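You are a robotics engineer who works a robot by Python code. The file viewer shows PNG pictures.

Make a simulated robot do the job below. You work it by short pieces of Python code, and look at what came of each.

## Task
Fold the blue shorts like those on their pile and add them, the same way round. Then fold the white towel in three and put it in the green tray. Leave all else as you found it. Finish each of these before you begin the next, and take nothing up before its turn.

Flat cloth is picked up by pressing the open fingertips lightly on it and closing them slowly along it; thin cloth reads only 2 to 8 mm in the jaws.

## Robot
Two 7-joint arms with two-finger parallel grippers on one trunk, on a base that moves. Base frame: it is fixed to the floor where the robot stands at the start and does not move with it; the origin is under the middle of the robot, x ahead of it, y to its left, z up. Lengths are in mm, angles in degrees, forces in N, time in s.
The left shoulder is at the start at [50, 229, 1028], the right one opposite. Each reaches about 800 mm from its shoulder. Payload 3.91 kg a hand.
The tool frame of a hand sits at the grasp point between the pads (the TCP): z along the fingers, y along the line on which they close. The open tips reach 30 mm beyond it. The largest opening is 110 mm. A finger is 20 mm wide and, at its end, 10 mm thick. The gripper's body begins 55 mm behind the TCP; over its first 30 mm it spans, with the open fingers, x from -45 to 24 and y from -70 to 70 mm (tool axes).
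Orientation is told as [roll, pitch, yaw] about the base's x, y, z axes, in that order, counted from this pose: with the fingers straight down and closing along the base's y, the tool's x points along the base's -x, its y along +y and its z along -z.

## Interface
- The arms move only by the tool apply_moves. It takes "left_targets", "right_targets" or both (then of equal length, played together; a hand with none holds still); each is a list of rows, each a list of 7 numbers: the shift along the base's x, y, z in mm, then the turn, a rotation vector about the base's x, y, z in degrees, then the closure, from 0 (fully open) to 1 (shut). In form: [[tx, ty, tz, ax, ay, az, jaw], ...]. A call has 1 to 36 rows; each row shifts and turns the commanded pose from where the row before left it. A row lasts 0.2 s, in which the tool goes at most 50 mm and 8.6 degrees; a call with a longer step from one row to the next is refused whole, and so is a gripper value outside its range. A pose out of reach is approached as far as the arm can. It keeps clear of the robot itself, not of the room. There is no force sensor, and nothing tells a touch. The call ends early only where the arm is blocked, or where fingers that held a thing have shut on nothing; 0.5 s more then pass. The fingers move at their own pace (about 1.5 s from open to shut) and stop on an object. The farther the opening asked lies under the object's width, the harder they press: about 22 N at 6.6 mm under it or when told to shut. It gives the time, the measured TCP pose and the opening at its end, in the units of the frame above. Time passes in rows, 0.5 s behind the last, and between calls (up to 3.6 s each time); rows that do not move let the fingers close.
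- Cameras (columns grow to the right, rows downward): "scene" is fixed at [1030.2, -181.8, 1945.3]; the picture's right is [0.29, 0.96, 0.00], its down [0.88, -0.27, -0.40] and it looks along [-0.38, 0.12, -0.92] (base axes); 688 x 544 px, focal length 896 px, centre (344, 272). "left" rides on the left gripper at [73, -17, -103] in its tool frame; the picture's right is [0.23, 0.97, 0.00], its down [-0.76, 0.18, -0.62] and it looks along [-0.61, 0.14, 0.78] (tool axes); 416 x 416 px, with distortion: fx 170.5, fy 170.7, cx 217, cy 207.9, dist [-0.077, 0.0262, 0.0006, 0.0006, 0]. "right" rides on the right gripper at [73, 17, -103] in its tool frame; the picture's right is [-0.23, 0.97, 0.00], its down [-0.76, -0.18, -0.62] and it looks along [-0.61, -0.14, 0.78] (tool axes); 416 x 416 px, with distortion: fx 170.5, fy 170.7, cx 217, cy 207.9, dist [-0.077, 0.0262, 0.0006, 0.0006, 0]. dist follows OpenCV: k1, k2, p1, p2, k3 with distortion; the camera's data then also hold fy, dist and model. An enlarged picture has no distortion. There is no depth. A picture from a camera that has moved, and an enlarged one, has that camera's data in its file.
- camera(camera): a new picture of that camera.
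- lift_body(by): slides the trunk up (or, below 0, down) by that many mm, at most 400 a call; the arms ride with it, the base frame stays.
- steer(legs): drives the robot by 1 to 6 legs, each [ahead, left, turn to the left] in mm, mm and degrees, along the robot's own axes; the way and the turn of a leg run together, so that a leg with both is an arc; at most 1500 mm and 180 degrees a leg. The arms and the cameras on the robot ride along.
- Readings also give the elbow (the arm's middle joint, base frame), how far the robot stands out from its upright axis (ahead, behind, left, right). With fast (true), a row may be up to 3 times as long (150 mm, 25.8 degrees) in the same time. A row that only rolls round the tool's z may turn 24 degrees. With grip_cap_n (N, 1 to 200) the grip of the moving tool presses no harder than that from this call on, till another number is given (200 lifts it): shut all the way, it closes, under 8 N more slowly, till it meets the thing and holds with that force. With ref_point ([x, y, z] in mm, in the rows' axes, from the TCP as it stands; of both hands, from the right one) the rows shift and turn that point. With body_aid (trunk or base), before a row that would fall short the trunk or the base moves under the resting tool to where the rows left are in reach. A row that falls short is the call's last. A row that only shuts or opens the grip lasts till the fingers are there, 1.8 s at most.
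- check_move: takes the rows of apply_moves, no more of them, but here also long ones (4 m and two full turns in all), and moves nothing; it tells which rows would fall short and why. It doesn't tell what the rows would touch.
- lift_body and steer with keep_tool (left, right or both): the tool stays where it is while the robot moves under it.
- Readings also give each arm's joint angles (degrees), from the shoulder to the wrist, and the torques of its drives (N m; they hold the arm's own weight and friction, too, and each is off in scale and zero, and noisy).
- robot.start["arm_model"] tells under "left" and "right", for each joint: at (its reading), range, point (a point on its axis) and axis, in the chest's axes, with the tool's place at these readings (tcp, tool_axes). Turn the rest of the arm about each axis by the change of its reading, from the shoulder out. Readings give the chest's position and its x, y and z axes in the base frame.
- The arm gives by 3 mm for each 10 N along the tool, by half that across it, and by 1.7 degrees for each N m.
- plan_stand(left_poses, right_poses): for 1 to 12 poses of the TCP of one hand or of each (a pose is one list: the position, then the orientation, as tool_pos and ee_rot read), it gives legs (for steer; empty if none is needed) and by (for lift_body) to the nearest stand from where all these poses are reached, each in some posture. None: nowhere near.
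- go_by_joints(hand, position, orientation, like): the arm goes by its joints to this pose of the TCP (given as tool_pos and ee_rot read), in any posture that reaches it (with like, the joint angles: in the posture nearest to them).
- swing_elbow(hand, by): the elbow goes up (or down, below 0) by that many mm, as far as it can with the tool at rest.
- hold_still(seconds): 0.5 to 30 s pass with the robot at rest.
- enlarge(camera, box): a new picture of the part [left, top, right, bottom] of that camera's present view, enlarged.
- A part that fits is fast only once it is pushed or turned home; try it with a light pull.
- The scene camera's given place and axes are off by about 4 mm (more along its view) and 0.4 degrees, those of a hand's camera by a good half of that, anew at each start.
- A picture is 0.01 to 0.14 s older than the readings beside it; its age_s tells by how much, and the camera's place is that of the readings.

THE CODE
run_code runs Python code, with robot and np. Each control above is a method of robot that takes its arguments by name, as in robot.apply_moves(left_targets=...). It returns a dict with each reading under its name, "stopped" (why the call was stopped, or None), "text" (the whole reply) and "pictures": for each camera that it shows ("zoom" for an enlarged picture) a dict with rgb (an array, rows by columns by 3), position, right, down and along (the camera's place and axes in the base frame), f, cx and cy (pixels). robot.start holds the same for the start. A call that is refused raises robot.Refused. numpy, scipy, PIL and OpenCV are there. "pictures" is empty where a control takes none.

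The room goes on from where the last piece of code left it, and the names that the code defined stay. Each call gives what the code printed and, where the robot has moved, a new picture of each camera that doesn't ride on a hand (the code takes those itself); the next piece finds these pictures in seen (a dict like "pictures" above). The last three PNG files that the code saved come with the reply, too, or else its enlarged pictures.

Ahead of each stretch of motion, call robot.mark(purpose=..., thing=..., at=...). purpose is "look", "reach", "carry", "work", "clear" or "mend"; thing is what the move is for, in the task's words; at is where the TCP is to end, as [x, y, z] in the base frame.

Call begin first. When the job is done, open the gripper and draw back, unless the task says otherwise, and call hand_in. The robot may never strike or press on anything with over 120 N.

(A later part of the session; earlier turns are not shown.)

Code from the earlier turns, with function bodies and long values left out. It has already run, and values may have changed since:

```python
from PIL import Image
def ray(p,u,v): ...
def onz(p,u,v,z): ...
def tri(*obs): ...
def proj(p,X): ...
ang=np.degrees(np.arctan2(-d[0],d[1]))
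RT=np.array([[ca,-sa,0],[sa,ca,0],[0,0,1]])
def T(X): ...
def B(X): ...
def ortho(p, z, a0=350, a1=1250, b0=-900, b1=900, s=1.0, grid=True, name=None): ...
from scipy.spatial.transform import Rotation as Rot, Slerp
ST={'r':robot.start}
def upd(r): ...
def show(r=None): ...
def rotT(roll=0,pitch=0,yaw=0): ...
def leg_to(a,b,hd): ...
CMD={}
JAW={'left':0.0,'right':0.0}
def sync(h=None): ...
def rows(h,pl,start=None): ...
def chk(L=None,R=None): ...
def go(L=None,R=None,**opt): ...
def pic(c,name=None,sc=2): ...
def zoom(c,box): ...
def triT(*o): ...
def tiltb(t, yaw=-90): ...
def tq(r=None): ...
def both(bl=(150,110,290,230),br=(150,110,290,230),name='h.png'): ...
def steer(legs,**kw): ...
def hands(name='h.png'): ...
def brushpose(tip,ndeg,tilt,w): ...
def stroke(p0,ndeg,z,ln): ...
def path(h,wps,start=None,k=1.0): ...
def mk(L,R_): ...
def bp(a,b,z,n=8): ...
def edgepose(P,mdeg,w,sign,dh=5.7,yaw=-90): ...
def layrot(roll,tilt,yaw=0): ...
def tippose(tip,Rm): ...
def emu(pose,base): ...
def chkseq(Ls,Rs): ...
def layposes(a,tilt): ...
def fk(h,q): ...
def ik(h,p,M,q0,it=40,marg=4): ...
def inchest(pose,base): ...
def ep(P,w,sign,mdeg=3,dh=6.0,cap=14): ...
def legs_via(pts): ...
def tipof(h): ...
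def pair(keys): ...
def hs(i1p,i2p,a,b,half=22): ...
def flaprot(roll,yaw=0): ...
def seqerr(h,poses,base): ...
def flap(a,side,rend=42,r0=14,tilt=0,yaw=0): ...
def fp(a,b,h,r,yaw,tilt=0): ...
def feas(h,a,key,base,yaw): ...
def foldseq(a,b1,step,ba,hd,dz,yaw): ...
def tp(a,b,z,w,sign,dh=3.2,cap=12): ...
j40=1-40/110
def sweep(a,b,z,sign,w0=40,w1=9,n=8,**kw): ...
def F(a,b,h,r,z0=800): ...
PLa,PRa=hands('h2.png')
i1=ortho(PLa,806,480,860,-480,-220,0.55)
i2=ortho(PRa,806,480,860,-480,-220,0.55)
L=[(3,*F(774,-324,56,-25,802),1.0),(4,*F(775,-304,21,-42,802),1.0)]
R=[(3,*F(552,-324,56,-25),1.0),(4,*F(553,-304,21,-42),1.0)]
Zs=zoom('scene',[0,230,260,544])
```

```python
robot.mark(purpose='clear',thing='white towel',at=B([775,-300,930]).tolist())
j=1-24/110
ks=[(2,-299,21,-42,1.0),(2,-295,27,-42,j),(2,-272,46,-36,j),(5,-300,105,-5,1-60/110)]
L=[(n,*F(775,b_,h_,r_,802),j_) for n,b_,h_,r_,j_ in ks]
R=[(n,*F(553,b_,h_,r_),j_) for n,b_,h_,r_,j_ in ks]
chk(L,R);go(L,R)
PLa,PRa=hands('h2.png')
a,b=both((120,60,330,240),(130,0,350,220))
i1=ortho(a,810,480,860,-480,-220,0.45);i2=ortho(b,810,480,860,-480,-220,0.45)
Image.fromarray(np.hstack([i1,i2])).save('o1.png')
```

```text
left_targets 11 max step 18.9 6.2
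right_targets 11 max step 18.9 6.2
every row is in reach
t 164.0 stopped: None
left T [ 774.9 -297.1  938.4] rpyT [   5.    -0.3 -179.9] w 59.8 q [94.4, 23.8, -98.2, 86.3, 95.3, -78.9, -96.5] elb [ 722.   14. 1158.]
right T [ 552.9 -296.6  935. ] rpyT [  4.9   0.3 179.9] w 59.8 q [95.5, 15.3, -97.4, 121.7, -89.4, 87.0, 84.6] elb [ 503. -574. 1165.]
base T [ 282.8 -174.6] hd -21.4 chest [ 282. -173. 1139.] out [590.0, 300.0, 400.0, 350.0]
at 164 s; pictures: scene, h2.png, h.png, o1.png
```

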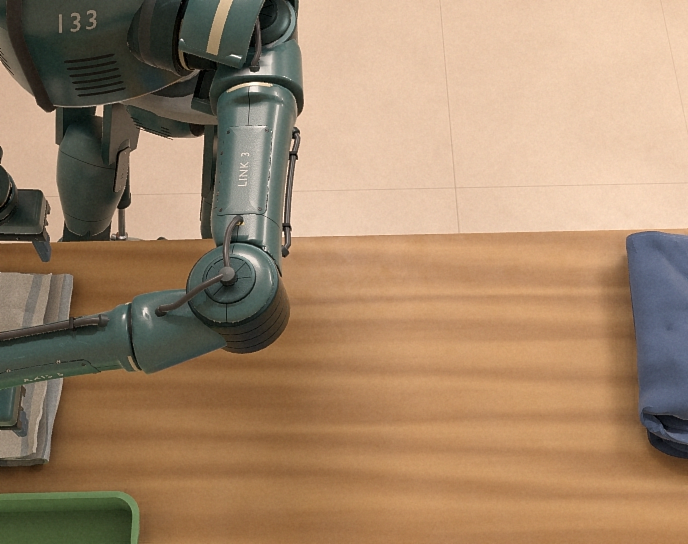

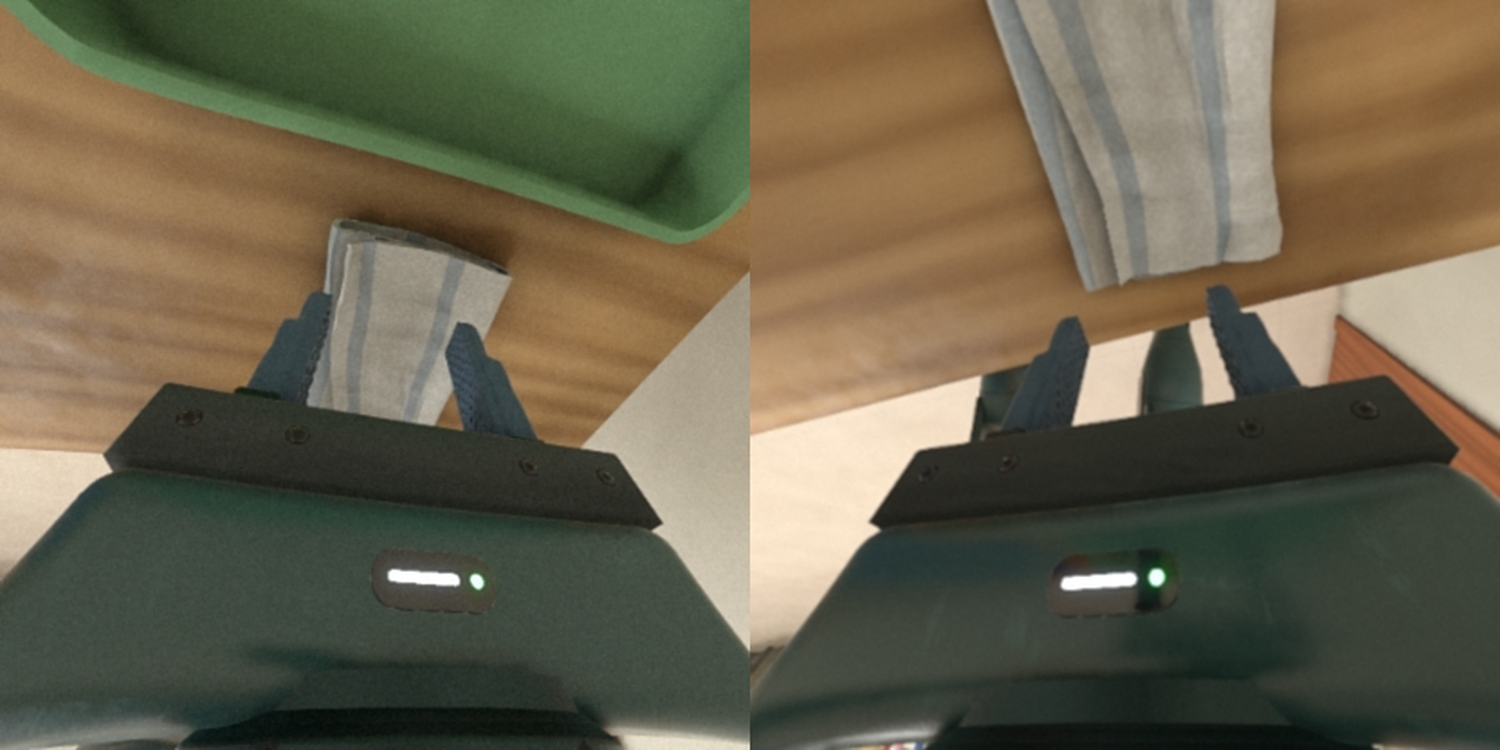

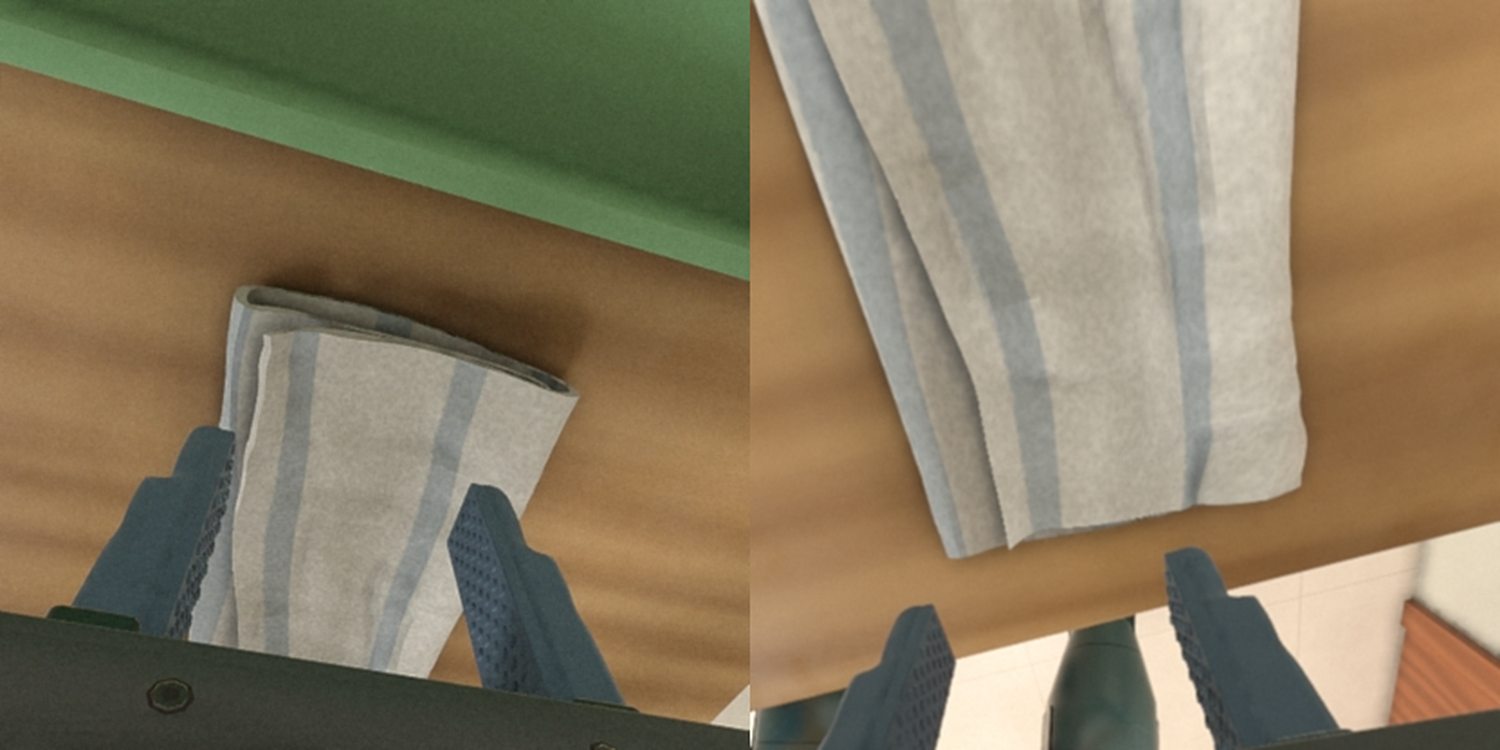

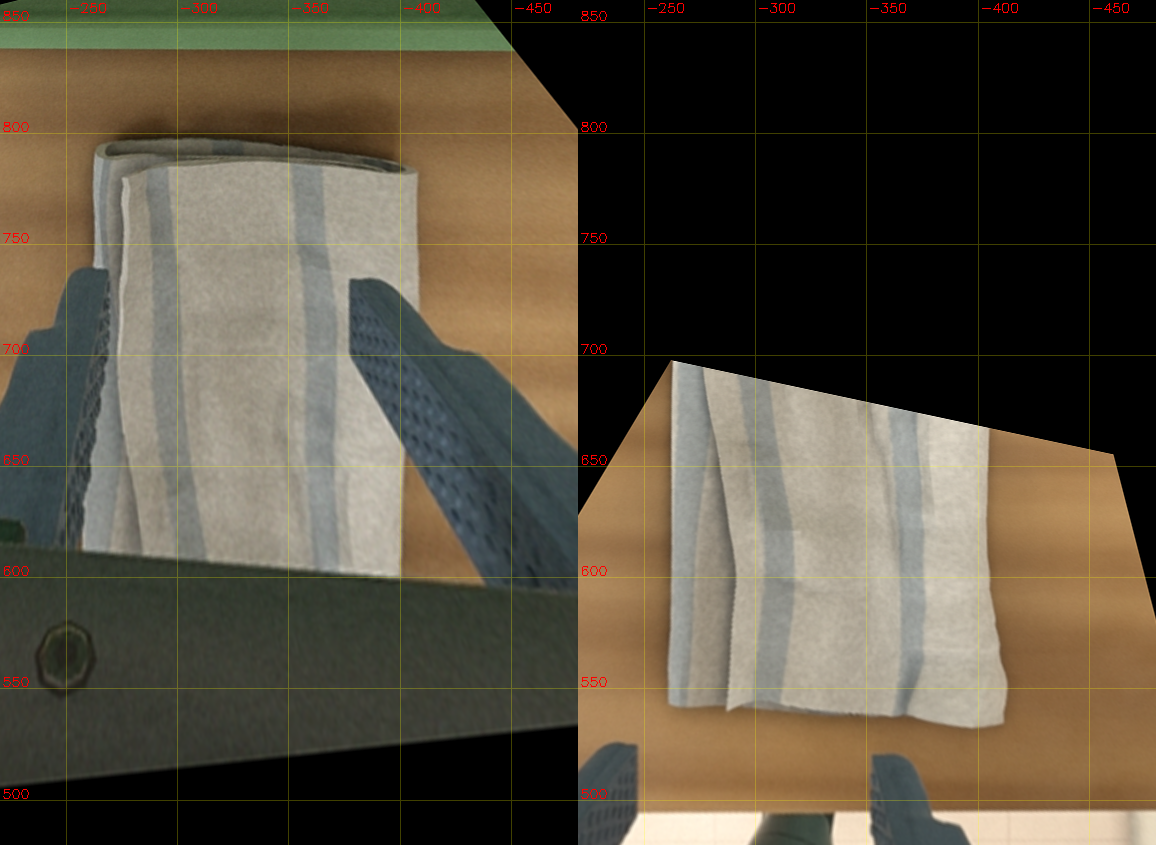

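```python
def pk(a,z,w,sign,b=-336): return edgepose((a,b,z),0,w,sign,dh=min(8.0,(w+6)*np.sin(np.radians(14))))
AF,AN=747,587
pL=[pk(AF,835,56,1),pk(AF,806,56,1),pk(AF,806,16,1)];pR=[pk(AN,833,58,-1),pk(AN,803,58,-1),pk(AN,803,16,-1)]
def duo(c,psi,D,t=14,fw=0):
    n=np.array([np.cos(np.radians(psi)),np.sin(np.radians(psi)),0]);out=[]
    for s_ in (1,-1):
        Rm=Rot.from_matrix(RT)*Rot.from_euler('y',-fw,degrees=True)*Rot.from_euler('z',psi,degrees=True)*Rot.from_euler('y',s_*t,degrees=True)*Rot.from_euler('z',-90,degrees=True)
        out.append(tippose(np.array(c)+s_*D/2*n,Rm))
    return out
lift=duo((667,-336,920),0,174)
for base in [(335,-300,0,0),(320,-300,0,0),(345,-310,0,0)]:
    seq=[duo((830,-320,925),55,174),duo((955,-324,910),90,174,fw=5),duo((955,-324,812),90,174,fw=5)]
    print(base,chkseq(pL+[lift[0]]+[emu(s_[0],base) for s_ in seq],pR+[lift[1]]+[emu(s_[1],base) for s_ in seq]))
```

```text
(335, -300, 0, 0) every row is in reach
(320, -300, 0, 0) every row is in reach
(345, -310, 0, 0) every row is in reach
at 164 s; pictures: scene
```

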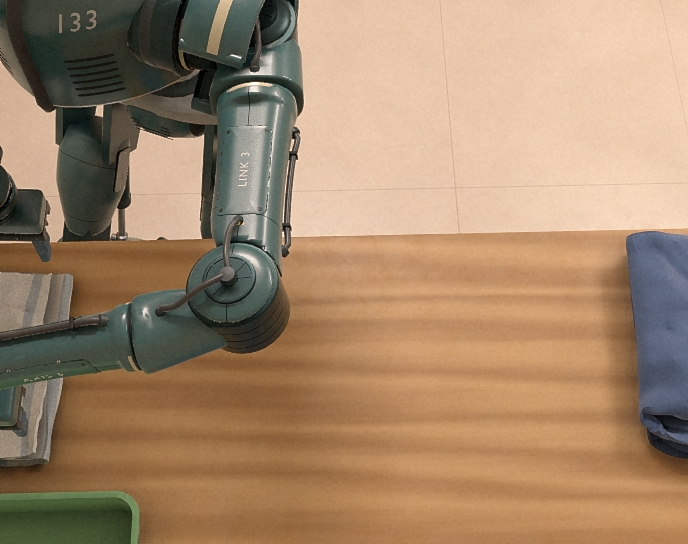

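```python
L=[(9,*pk(AF+2,862,56,1),1-56/110),(3,*pk(AF,830,56,1),None)]
R=[(9,*pk(AN-2,860,58,-1),1-58/110),(3,*pk(AN,828,58,-1),None)]
robot.mark(purpose='reach',thing='white towel',at=B(pk(AF,806,56,1)[0]).tolist())
chk(L,R);go(L,R)
a,b=both((120,70,340,240),(120,70,320,240))
i1=ortho(a,806,720,860,-400,-260,0.2);i2=ortho(b,806,490,630,-400,-260,0.2)
Image.fromarray(np.hstack([i1,i2])).save('o1.png')
```

```text
left_targets 15 max step 9.9 8.1
right_targets 15 max step 9.9 8.0
every row is in reach
t 167.4 stopped: None
left T [ 777.9 -336.   856.8] rpyT [ -7.4  -0.1 -90.2] w 57.0 q [86.9, 10.3, -103.5, 64.6, 100.7, -77.9, -16.1] elb [ 712.  -59. 1117.]
right T [ 554.6 -335.4  854.6] rpyT [  7.    0.  -90.2] w 59.8 q [89.6, 25.0, -109.9, 126.5, -109.9, 73.4, -6.0] elb [ 471. -617. 1129.]
base T [ 282.8 -174.7] hd -21.4 chest [ 282. -174. 1138.] out [600.0, 300.0, 330.0, 400.0]
at 167 s; pictures: scene, h.png, o1.png
```

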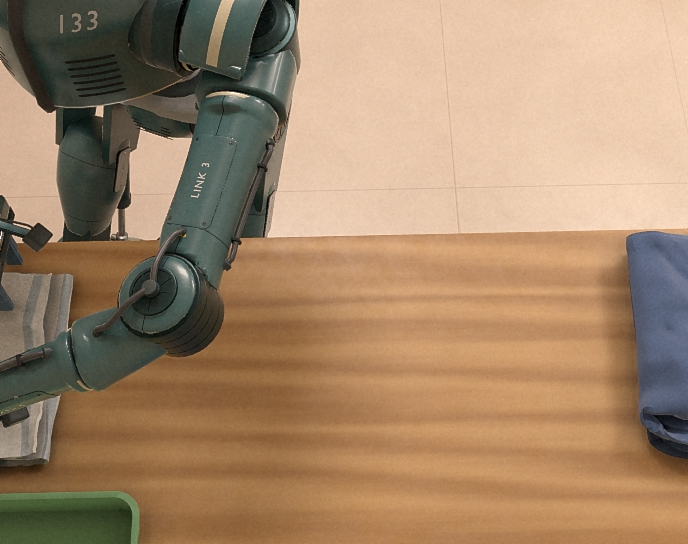

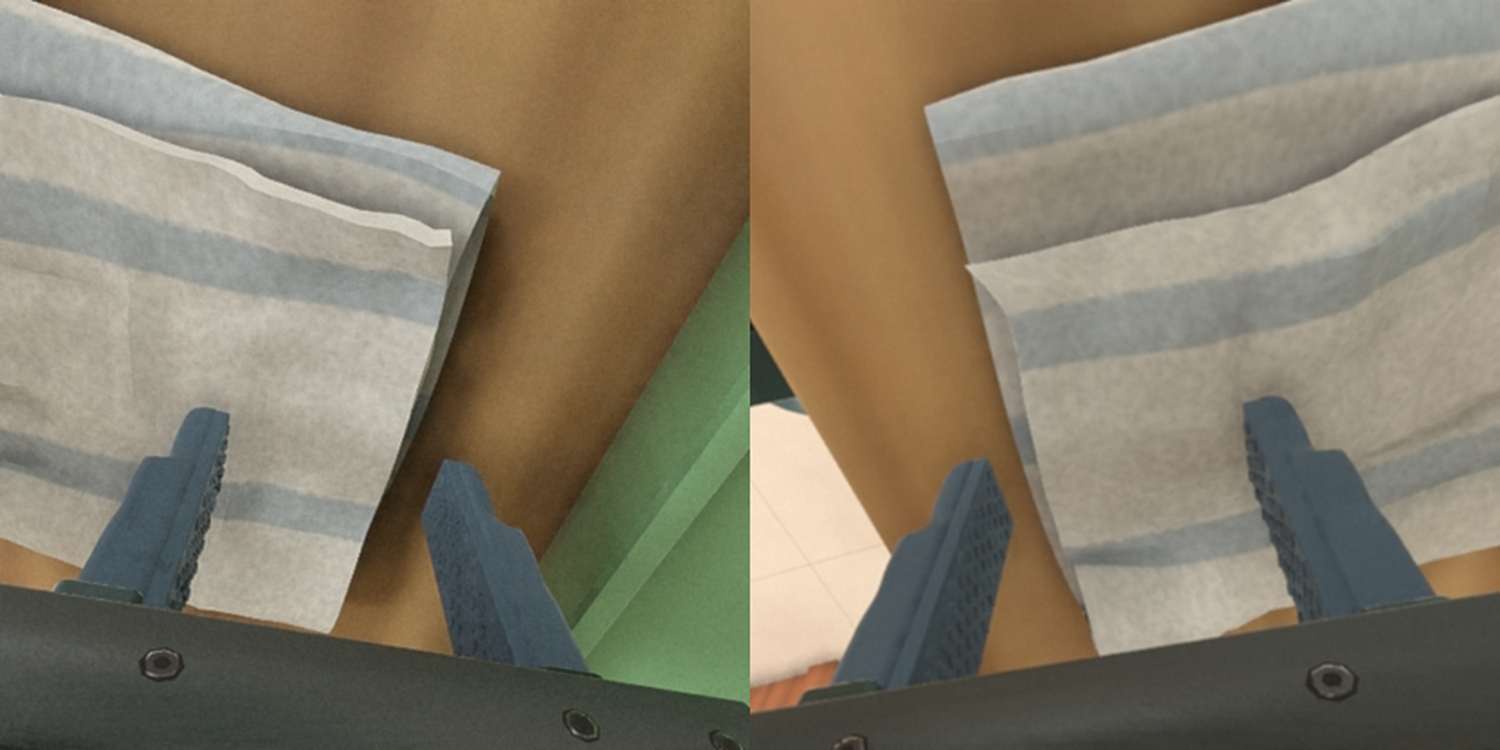

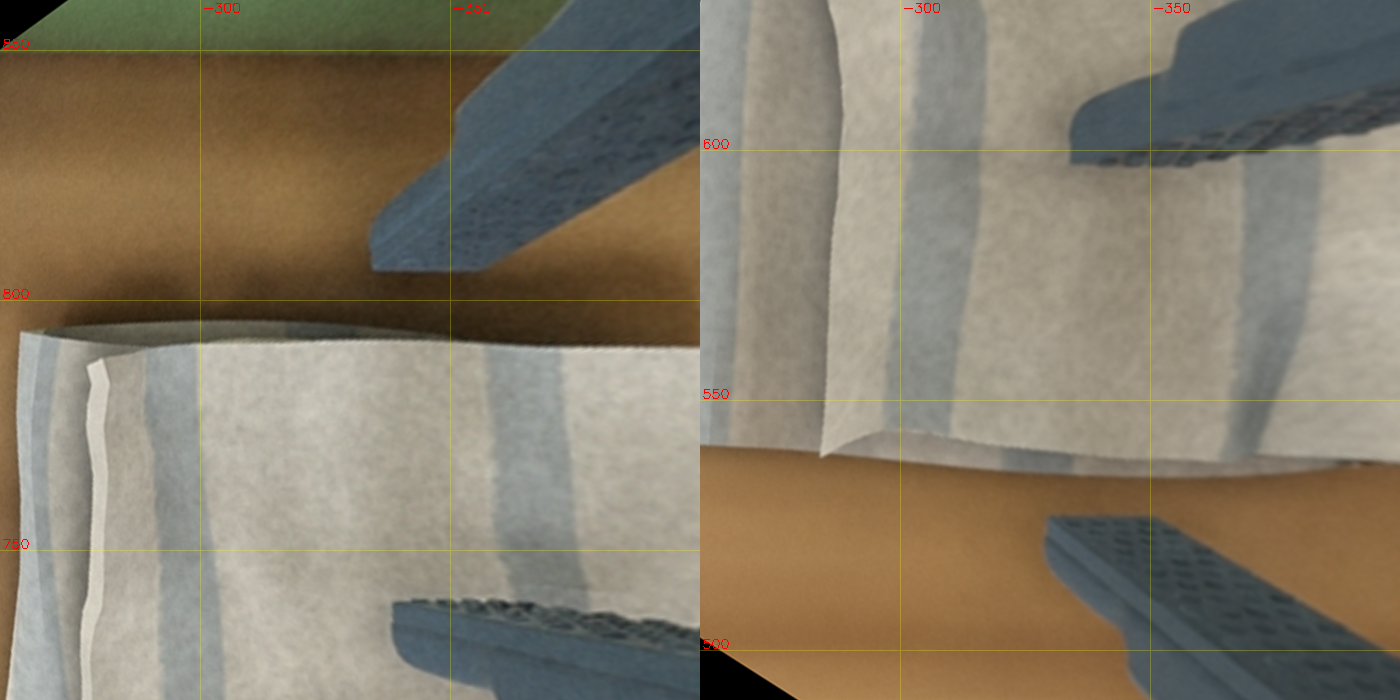

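```python
AF,AN=745,585
go([(3,*pk(AF,805.5,56,1),None)],[(3,*pk(AN,803,58,-1),None)]);tq()
a,b=both((140,100,310,240),(140,100,310,240))
```

```text
t 168.6 stopped: None
left T [ 776.  -336.2  834.5] rpyT [ -7.5  -0.2 -90.2] w 56.7 q [84.4, 9.7, -103.9, 63.2, 99.3, -76.1, -16.6] elb [ 709.  -61. 1103.]
right T [ 553.  -334.9  832.1] rpyT [  7.3  -0.1 -89.9] w 57.7 q [86.8, 24.5, -112.1, 125.2, -114.1, 72.0, -5.5] elb [ 472. -615. 1114.]
base T [ 282.8 -174.7] hd -21.4 chest [ 281. -173. 1138.] out [600.0, 300.0, 330.0, 400.0]
left tq [13.72, -0.46, 2.63, -1.25, 0.15, -0.07, -0.02] cmd [ 776.6 -336.   831.6]
right tq [9.06, 0.1, 3.73, 2.19, 0.35, -0.22, -0.09] cmd [ 552.5 -336.   829.1]
at 169 s; pictures: scene, h.png
```

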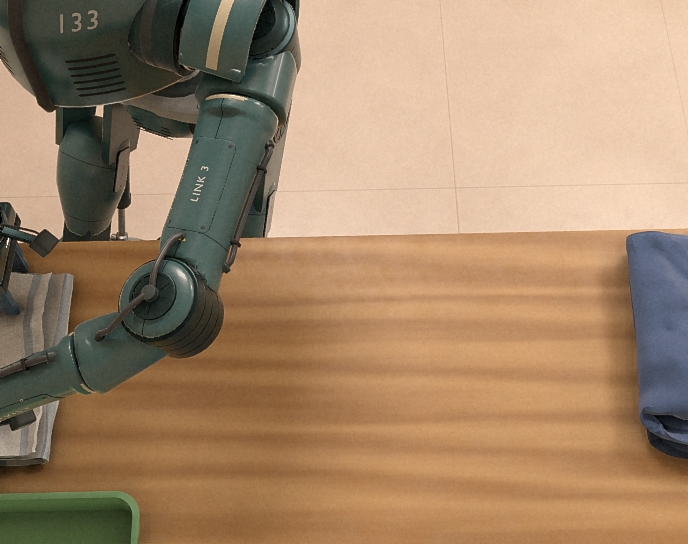

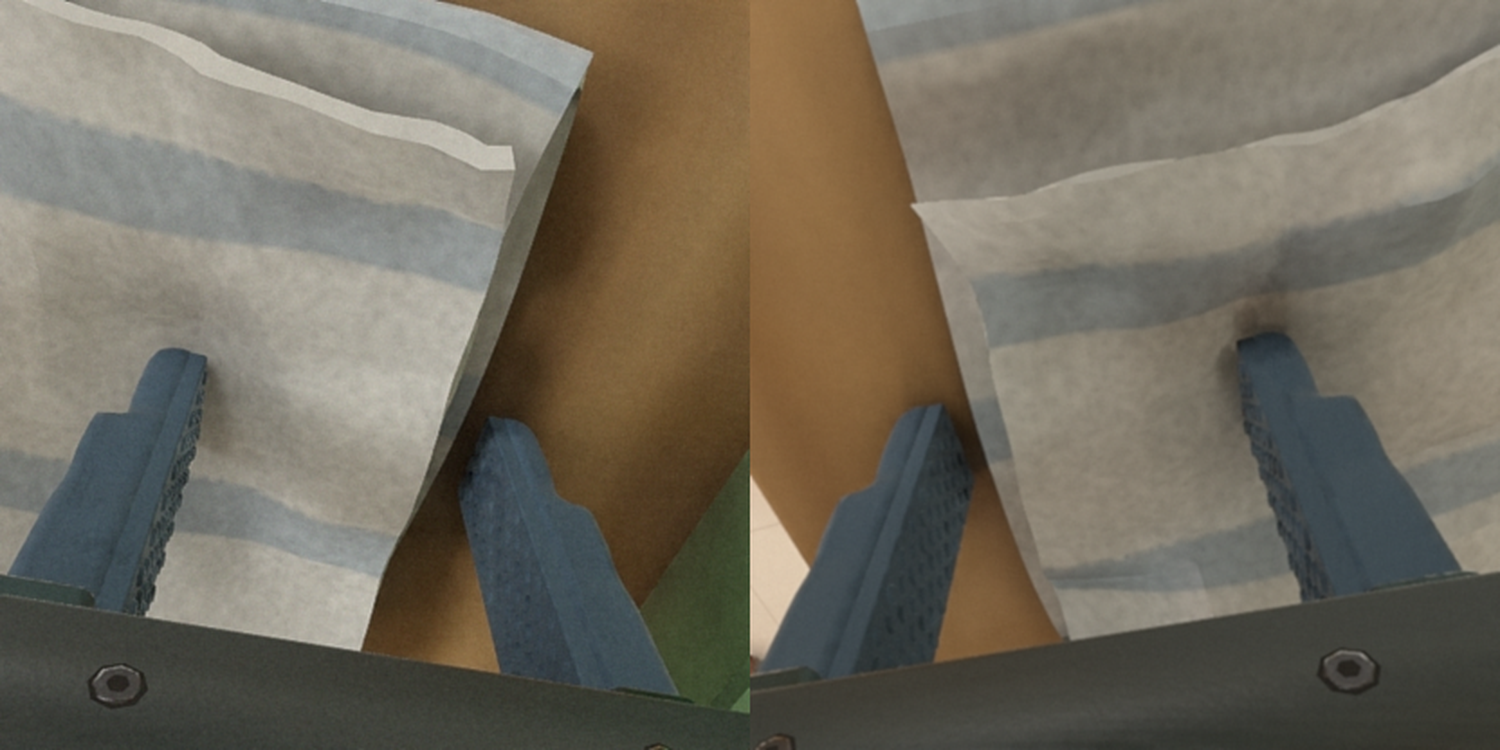

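```python
def pk2(a,z,w,sign,b=-336): return edgepose((a,b,z),0,w,sign,dh=min(8.6,(w+6)*np.sin(np.radians(15))))
L=[(1,*pk2(AF,806.3,w,1),1-w/110) for w in np.linspace(56,15,10)[1:]]+[(3,None,None,1.0)]
R=[(1,*pk2(AN,803.8,w,-1),1-w/110) for w in np.linspace(58,15,10)[1:]]+[(3,None,None,1.0)]
robot.mark(purpose='carry',thing='white towel',at=B([955,-230,840]).tolist())
go(L,R);tq()
a,b=both((140,100,310,240),(140,100,310,240))
```

```text
t 172.3 stopped: None
left T [ 759.2 -336.5  837.9] rpyT [-15.3  -0.3 -89.9] w 10.8 q [83.4, 9.2, -102.6, 60.5, 106.0, -79.5, -19.8] elb [ 709.  -63. 1099.]
right T [ 569.2 -334.5  833.7] rpyT [ 15.2   0.2 -89.9] w 13.6 q [87.0, 24.6, -113.6, 126.7, -123.6, 70.9, -1.1] elb [ 471. -615. 1115.]
base T [ 282.8 -174.7] hd -21.4 chest [ 281. -173. 1139.] out [610.0, 300.0, 330.0, 400.0]
left tq [13.52, 0.91, 1.71, -1.49, -0.22, -0.04, 0.03] cmd [ 760.  -336.   833.3]
right tq [9.59, -0.03, 4.04, 1.88, 0.09, -0.01, -0.15] cmd [ 570.  -336.   830.8]
at 172 s; pictures: scene, h.png
```

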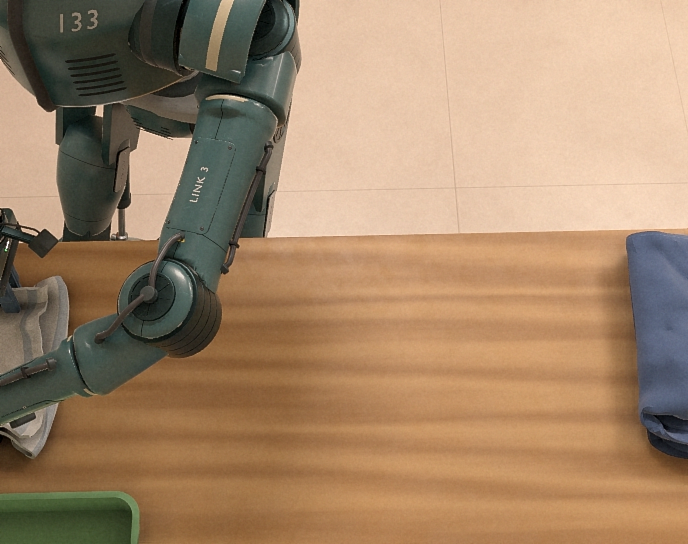

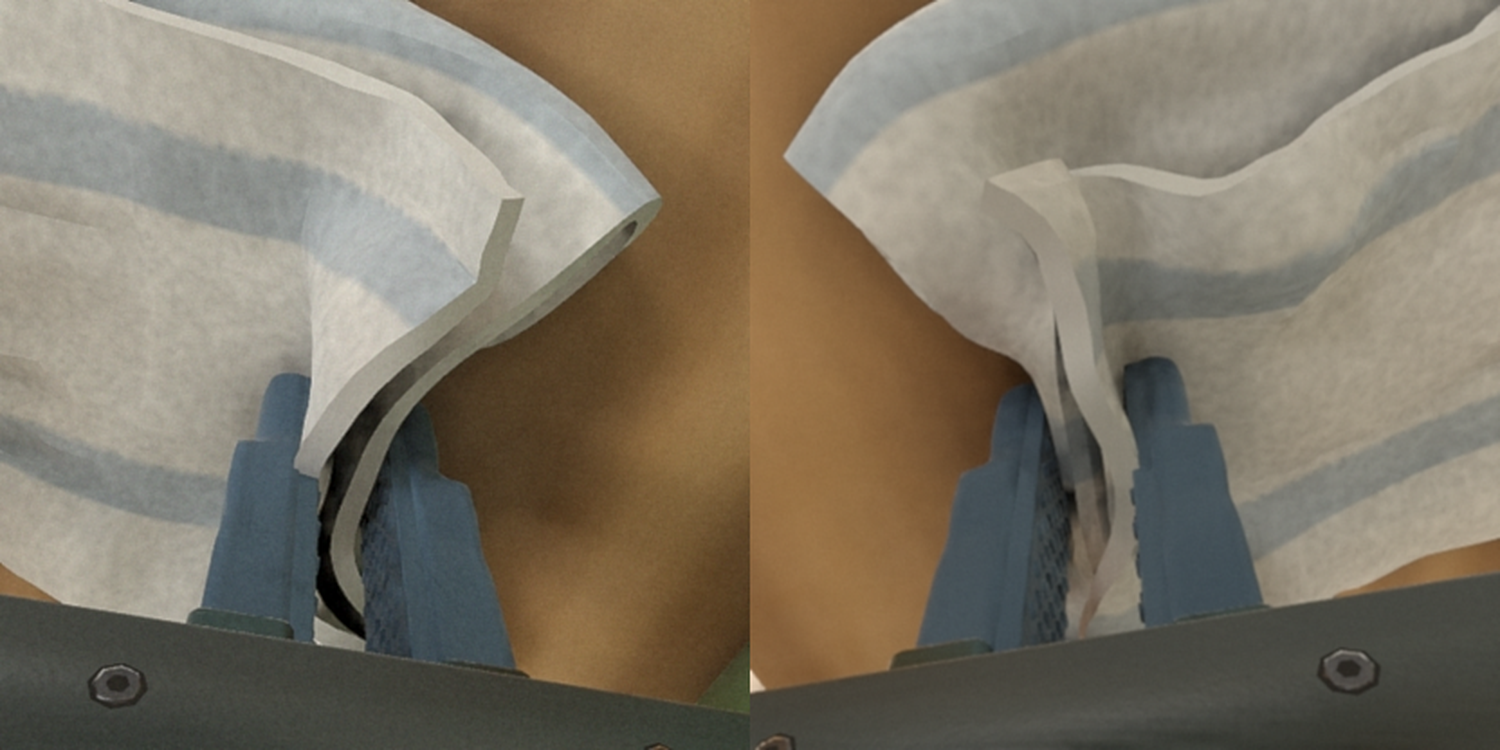

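```python
tl,tr=tipof('left'),tipof('right');D=np.linalg.norm(tl-tr);print(tl,tr,D)
lf=duo((665,-336,925),0,D+2,t=18)
go([(6,*lf[0],1.0)],[(6,*lf[1],1.0)])
PLa,PRa=hands('h2.png')
```

```text
[ 752.2444437  -336.          804.35885716] [ 577.7555563  -336.          801.85885716] 174.506795925297
t 174.0 stopped: None
left T [ 761.2 -336.5  955. ] rpyT [-18.    0.  -89.9] w 9.1 q [93.5, 10.9, -96.8, 62.6, 113.0, -91.5, -17.4] elb [ 713.  -56. 1154.]
right T [ 567.6 -335.3  953.8] rpyT [ 17.8  -0.1 -90.1] w 11.2 q [101.3, 27.9, -100.6, 134.1, -104.5, 77.9, -2.9] elb [ 456. -626. 1189.]
base T [ 282.8 -174.6] hd -21.4 chest [ 282. -174. 1138.] out [620.0, 300.0, 330.0, 420.0]
at 174 s; pictures: scene, h2.png
```

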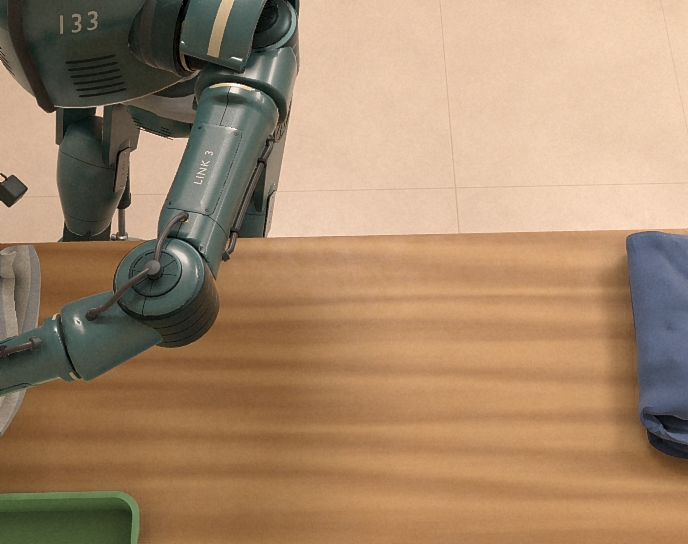

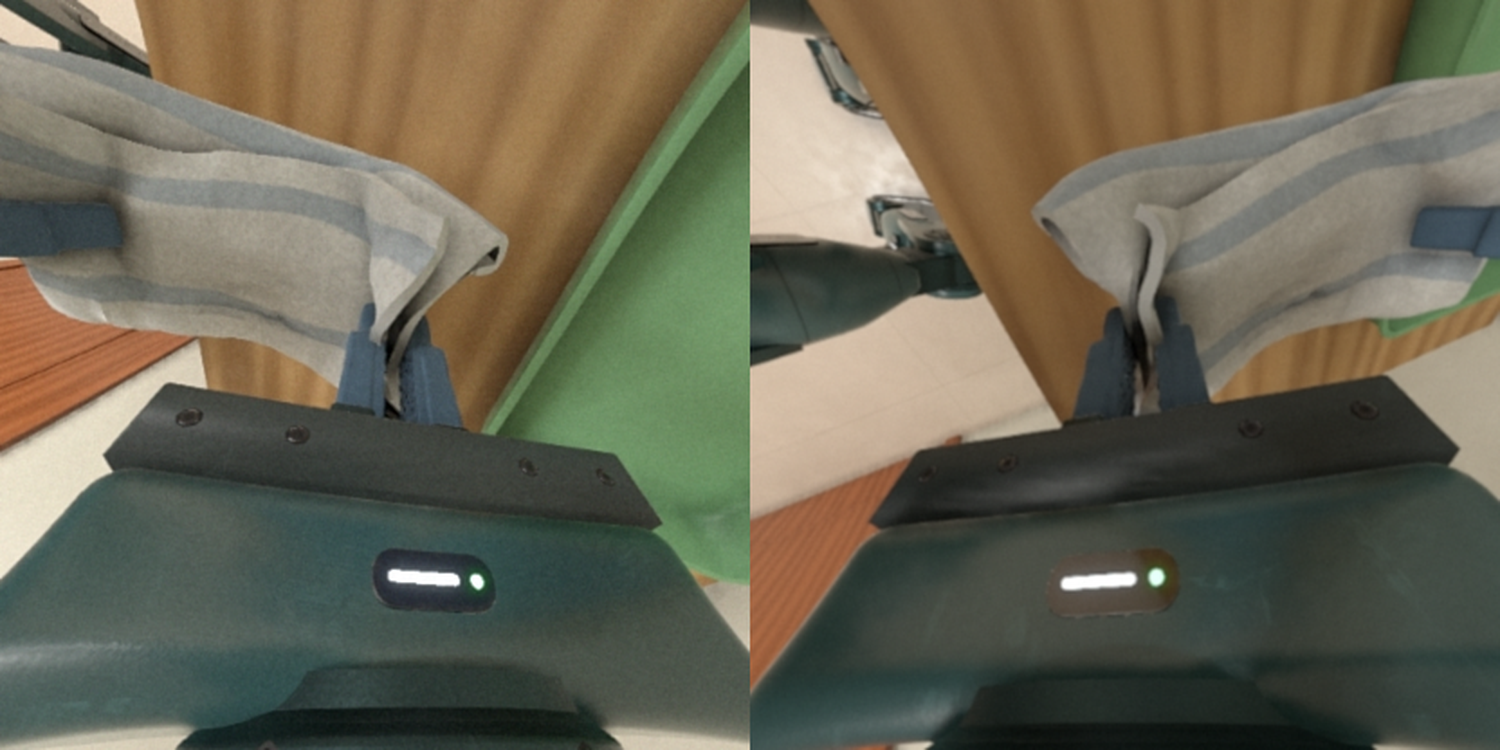

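```python
robot.mark(purpose='carry',thing='white towel',at=B([960,-228,845]).tolist())
steer(legs_via([(330,-300,0)]))
tl,tr=tipof('left'),tipof('right');c=(tl+tr)/2;psi=np.degrees(np.arctan2(tl[1]-tr[1],tl[0]-tr[0]));D=np.linalg.norm(tl-tr);print(c,psi,D)
L=[];R=[]
N=12
for i in range(1,N+1):
    u=i/N;s_=0.35*u+0.65*u*u*(3-2*u)
    cc=c+(np.array([962,-324,900])-c)*np.array([s_,s_,s_**3])
    d_=duo(cc,psi+(90-psi)*s_,D,t=18,fw=3*s_);L.append((1,*d_[0],1.0));R.append((1,*d_[1],1.0))
chk(L,R);go(L,R)
PLa,PRa=hands('h2.png')
```

```text
t 176.0 stopped: None
left T [ 836.8 -271.4  954.4] rpyT [-18.1  -0.1 -68.3] w 8.8 q [93.4, 10.8, -96.7, 62.5, 113.0, -91.5, -17.6] elb [ 687.  -29. 1153.]
right T [ 656.9 -342.2  953.8] rpyT [ 17.9   0.  -68.5] w 10.8 q [101.2, 27.9, -100.6, 134.1, -104.7, 77.9, -2.7] elb [ 661. -654. 1189.]
base T [ 329.4 -297.4] hd 0.4 chest [ 331. -298. 1138.] out [620.0, 300.0, 330.0, 420.0]
[ 746.78379022 -306.84911087  925.56836968] 21.46769742298183 174.8160351455254
left_targets 12 max step 15.6 7.5
right_targets 12 max step 35.4 7.5
every row is in reach
t 179.8 stopped: None
left T [ 959.8 -226.5  928.2] rpyT [-17.9  -2.9   0.1] w 8.8 q [90.6, 11.5, -98.6, 44.5, 110.6, -72.9, 29.2] elb [ 687.  -26. 1135.]
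right T [ 960.8 -420.4  928. ] rpyT [18.  -3.   0.1] w 10.8 q [89.1, 19.3, -94.2, 48.7, -73.0, 74.9, -153.4] elb [ 682. -609. 1128.]
base T [ 329.6 -297.7] hd 0.4 chest [ 331. -299. 1135.] out [670.0, 300.0, 340.0, 370.0]
at 180 s; pictures: scene, h2.png
```

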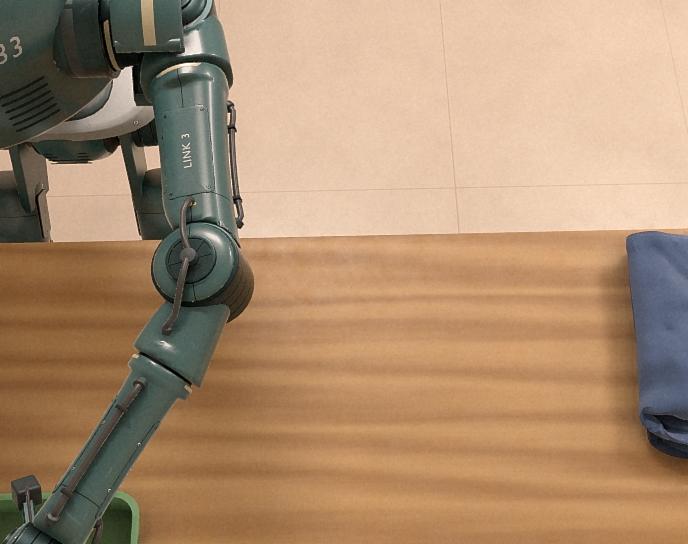

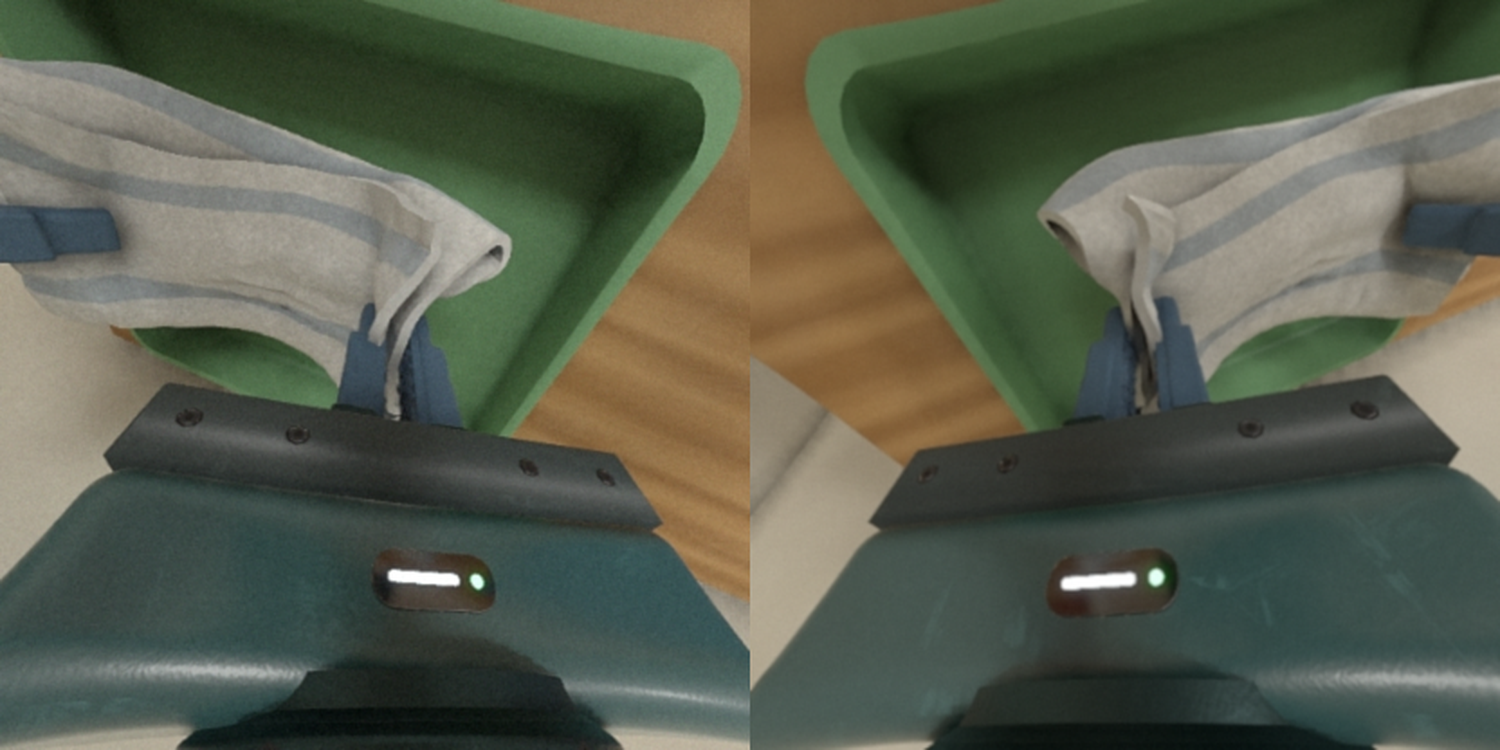

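```python
k=416/750
print('L rim inner',[T(onz(PLa,u*k,v*k,848)).round() for u,v in [(400,12),(660,72),(703,130),(600,265),(490,428)]])
print('R rim inner',[T(onz(PRa,(u-750)*k,v*k,848)).round() for u,v in [(1150,14),(880,66),(842,110),(950,280),(1045,425)]])
def curve(p,pts,n=60):
    pts=np.array(pts,float)*k;t=np.linspace(0,len(pts)-1,n)
    return [ray(p,np.interp(x,range(len(pts)),pts[:,0]),np.interp(x,range(len(pts)),pts[:,1])) for x in t]
def match(p,uv,q,pts):
    pts_=np.array(pts,float)*k;best=None
    for x in np.linspace(0,len(pts)-1,80):
        X,e=tri((p,uv[0]*k,uv[1]*k),(q,np.interp(x,range(len(pts)),pts_[:,0]),np.interp(x,range(len(pts)),pts_[:,1])))
        if best is None or e[0]<best[1]: best=(T(X).round(),e[0])
    return best
print('far stripe bend',triT((PLa,205*k,297*k),(PRa,(1330-750)*k,272*k)))
print('far left corner',triT((PRa,(1465-750)*k,283*k),(PLa,345*k,400*k)))
a,b=both((0,20,300,240),(140,20,416,240))
```

```text
L rim inner [array([ 848., -276.,  848.]), array([ 847., -171.,  848.]), array([ 859., -146.,  848.]), array([ 915., -150.,  848.]), array([1048., -151.,  848.])]
R rim inner [array([ 851., -365.,  848.]), array([ 848., -474.,  848.]), array([ 856., -494.,  848.]), array([ 926., -495.,  848.]), array([1049., -494.,  848.])]
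far stripe bend (array([ 960.2, -321.1,  924.3]), [4.3, 4.3])
far left corner (array([ 983.5, -241.5,  935.7]), [0.5, 0.5])
at 180 s; pictures: h.png
```

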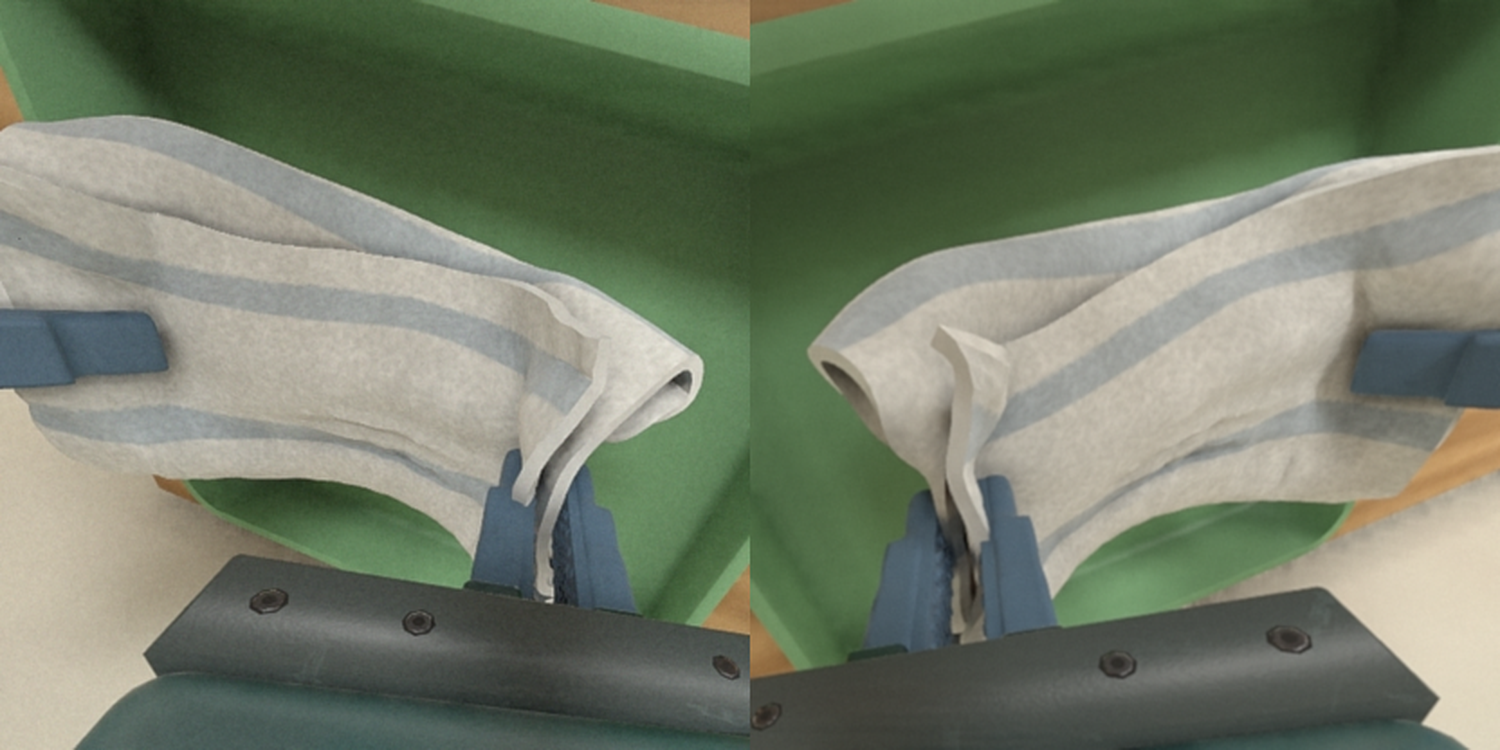

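```python
d1=duo((968,-322,845),90,D+1,t=18,fw=3);d2=duo((965,-322,815),90,D+1,t=17,fw=3)
L=[(3,*d1[0],1.0),(4,d2[0][0]+[0,0,2],d2[0][1],1.0)];R=[(3,*d1[1],1.0),(4,*d2[1],1.0)]
chk(L,R);go(L,R);tq()
PLa,PRa=hands('h2.png')
```

```text
left_targets 7 max step 21.9 0.3
right_targets 7 max step 21.8 0.3
every row is in reach
t 181.8 stopped: None
left T [ 963.6 -224.2  847.2] rpyT [-17.   -3.1  -0. ] w 8.8 q [82.0, 7.4, -99.5, 35.7, 108.6, -67.2, 23.3] elb [ 686.  -47. 1092.]
right T [ 963.8 -419.   843.7] rpyT [17.1 -3.3  0.2] w 10.8 q [80.6, 15.2, -95.3, 40.9, -75.1, 68.1, -158.7] elb [ 682. -588. 1087.]
base T [ 329.6 -297.7] hd 0.4 chest [ 330. -299. 1139.] out [680.0, 300.0, 310.0, 350.0]
left tq [16.06, 0.74, 1.52, -2.21, -0.1, -0.03, 0.08] cmd [ 963.5 -225.3  845.6]
right tq [17.68, 0.8, 4.1, 0.78, 0.2, 0.1, -0.33] cmd [ 963.5 -418.7  843.6]
at 182 s; pictures: scene, h2.png
```

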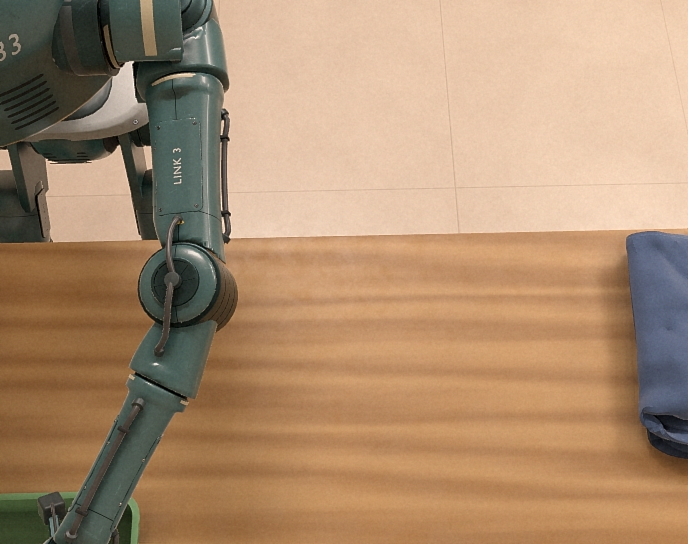

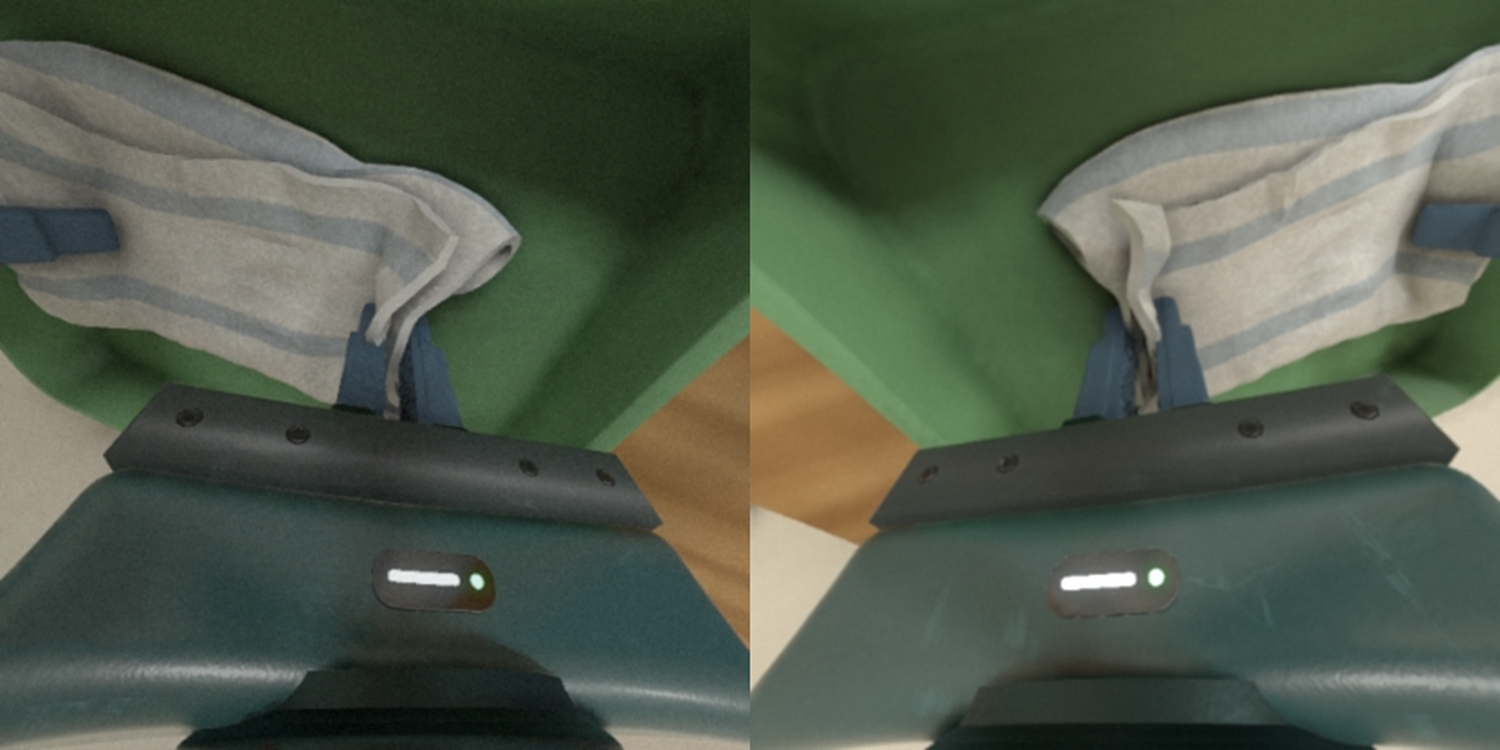

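```python
import inspect
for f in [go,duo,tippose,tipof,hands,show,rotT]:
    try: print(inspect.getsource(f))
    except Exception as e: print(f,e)
show()
print(CMD,JAW)
hands('cur')
```

```text
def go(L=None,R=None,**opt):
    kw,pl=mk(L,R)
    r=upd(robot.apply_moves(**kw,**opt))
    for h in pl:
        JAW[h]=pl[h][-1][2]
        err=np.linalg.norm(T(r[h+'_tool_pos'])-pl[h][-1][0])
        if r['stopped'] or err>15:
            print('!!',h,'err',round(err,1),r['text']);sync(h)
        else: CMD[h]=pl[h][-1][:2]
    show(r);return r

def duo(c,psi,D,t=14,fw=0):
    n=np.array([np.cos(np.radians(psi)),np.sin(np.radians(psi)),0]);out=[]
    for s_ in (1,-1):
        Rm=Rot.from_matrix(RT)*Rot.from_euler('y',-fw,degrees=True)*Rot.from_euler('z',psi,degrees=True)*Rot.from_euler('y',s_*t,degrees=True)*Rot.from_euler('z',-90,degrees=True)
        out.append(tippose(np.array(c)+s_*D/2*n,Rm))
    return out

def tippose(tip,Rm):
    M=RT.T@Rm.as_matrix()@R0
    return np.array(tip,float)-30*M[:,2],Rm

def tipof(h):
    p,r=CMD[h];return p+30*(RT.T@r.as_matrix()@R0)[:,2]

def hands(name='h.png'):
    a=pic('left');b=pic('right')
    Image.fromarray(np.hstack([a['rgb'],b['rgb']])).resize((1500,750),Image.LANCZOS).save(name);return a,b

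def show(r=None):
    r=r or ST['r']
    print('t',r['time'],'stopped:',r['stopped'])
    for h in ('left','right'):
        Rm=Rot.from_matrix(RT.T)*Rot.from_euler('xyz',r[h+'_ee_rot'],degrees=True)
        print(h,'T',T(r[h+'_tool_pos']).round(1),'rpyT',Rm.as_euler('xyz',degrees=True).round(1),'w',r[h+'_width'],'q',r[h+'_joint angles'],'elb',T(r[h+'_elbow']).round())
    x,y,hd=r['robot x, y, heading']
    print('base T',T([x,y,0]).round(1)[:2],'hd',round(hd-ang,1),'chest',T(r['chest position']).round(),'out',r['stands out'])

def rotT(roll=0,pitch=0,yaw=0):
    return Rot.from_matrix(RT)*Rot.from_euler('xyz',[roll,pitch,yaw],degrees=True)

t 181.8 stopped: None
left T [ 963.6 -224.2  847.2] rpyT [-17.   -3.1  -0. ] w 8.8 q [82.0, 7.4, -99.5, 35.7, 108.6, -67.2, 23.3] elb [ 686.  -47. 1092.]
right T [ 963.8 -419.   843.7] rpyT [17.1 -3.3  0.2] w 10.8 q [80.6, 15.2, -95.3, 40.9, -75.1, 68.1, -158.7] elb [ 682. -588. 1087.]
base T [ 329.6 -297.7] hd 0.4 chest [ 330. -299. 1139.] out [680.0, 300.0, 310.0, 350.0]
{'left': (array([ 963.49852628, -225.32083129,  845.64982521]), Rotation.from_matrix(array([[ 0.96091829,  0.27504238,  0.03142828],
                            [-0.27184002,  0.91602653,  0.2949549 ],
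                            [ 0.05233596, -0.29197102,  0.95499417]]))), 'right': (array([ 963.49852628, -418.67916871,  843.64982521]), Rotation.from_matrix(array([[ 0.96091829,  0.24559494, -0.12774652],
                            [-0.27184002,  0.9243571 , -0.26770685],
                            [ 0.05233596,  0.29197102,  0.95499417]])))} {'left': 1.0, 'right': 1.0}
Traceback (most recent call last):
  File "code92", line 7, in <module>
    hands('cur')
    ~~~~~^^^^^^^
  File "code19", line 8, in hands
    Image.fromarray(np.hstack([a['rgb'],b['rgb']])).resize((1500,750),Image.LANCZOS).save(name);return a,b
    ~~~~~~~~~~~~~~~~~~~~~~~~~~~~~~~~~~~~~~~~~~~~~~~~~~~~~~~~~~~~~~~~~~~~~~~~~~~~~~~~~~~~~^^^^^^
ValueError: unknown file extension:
at 182 s; pictures: none, as the robot has not moved
```

```python
PLa,PRa=hands('cur.png')
s=pic('scene');Image.fromarray(s['rgb']).resize((1376,1088),Image.LANCZOS).save('sc.png')
print(tipof('left'),tipof('right'))
```

```text
[ 965.         -234.09198243  817.        ] [ 965.         -409.90801757  815.        ]
at 182 s; pictures: cur.png, sc.png
```

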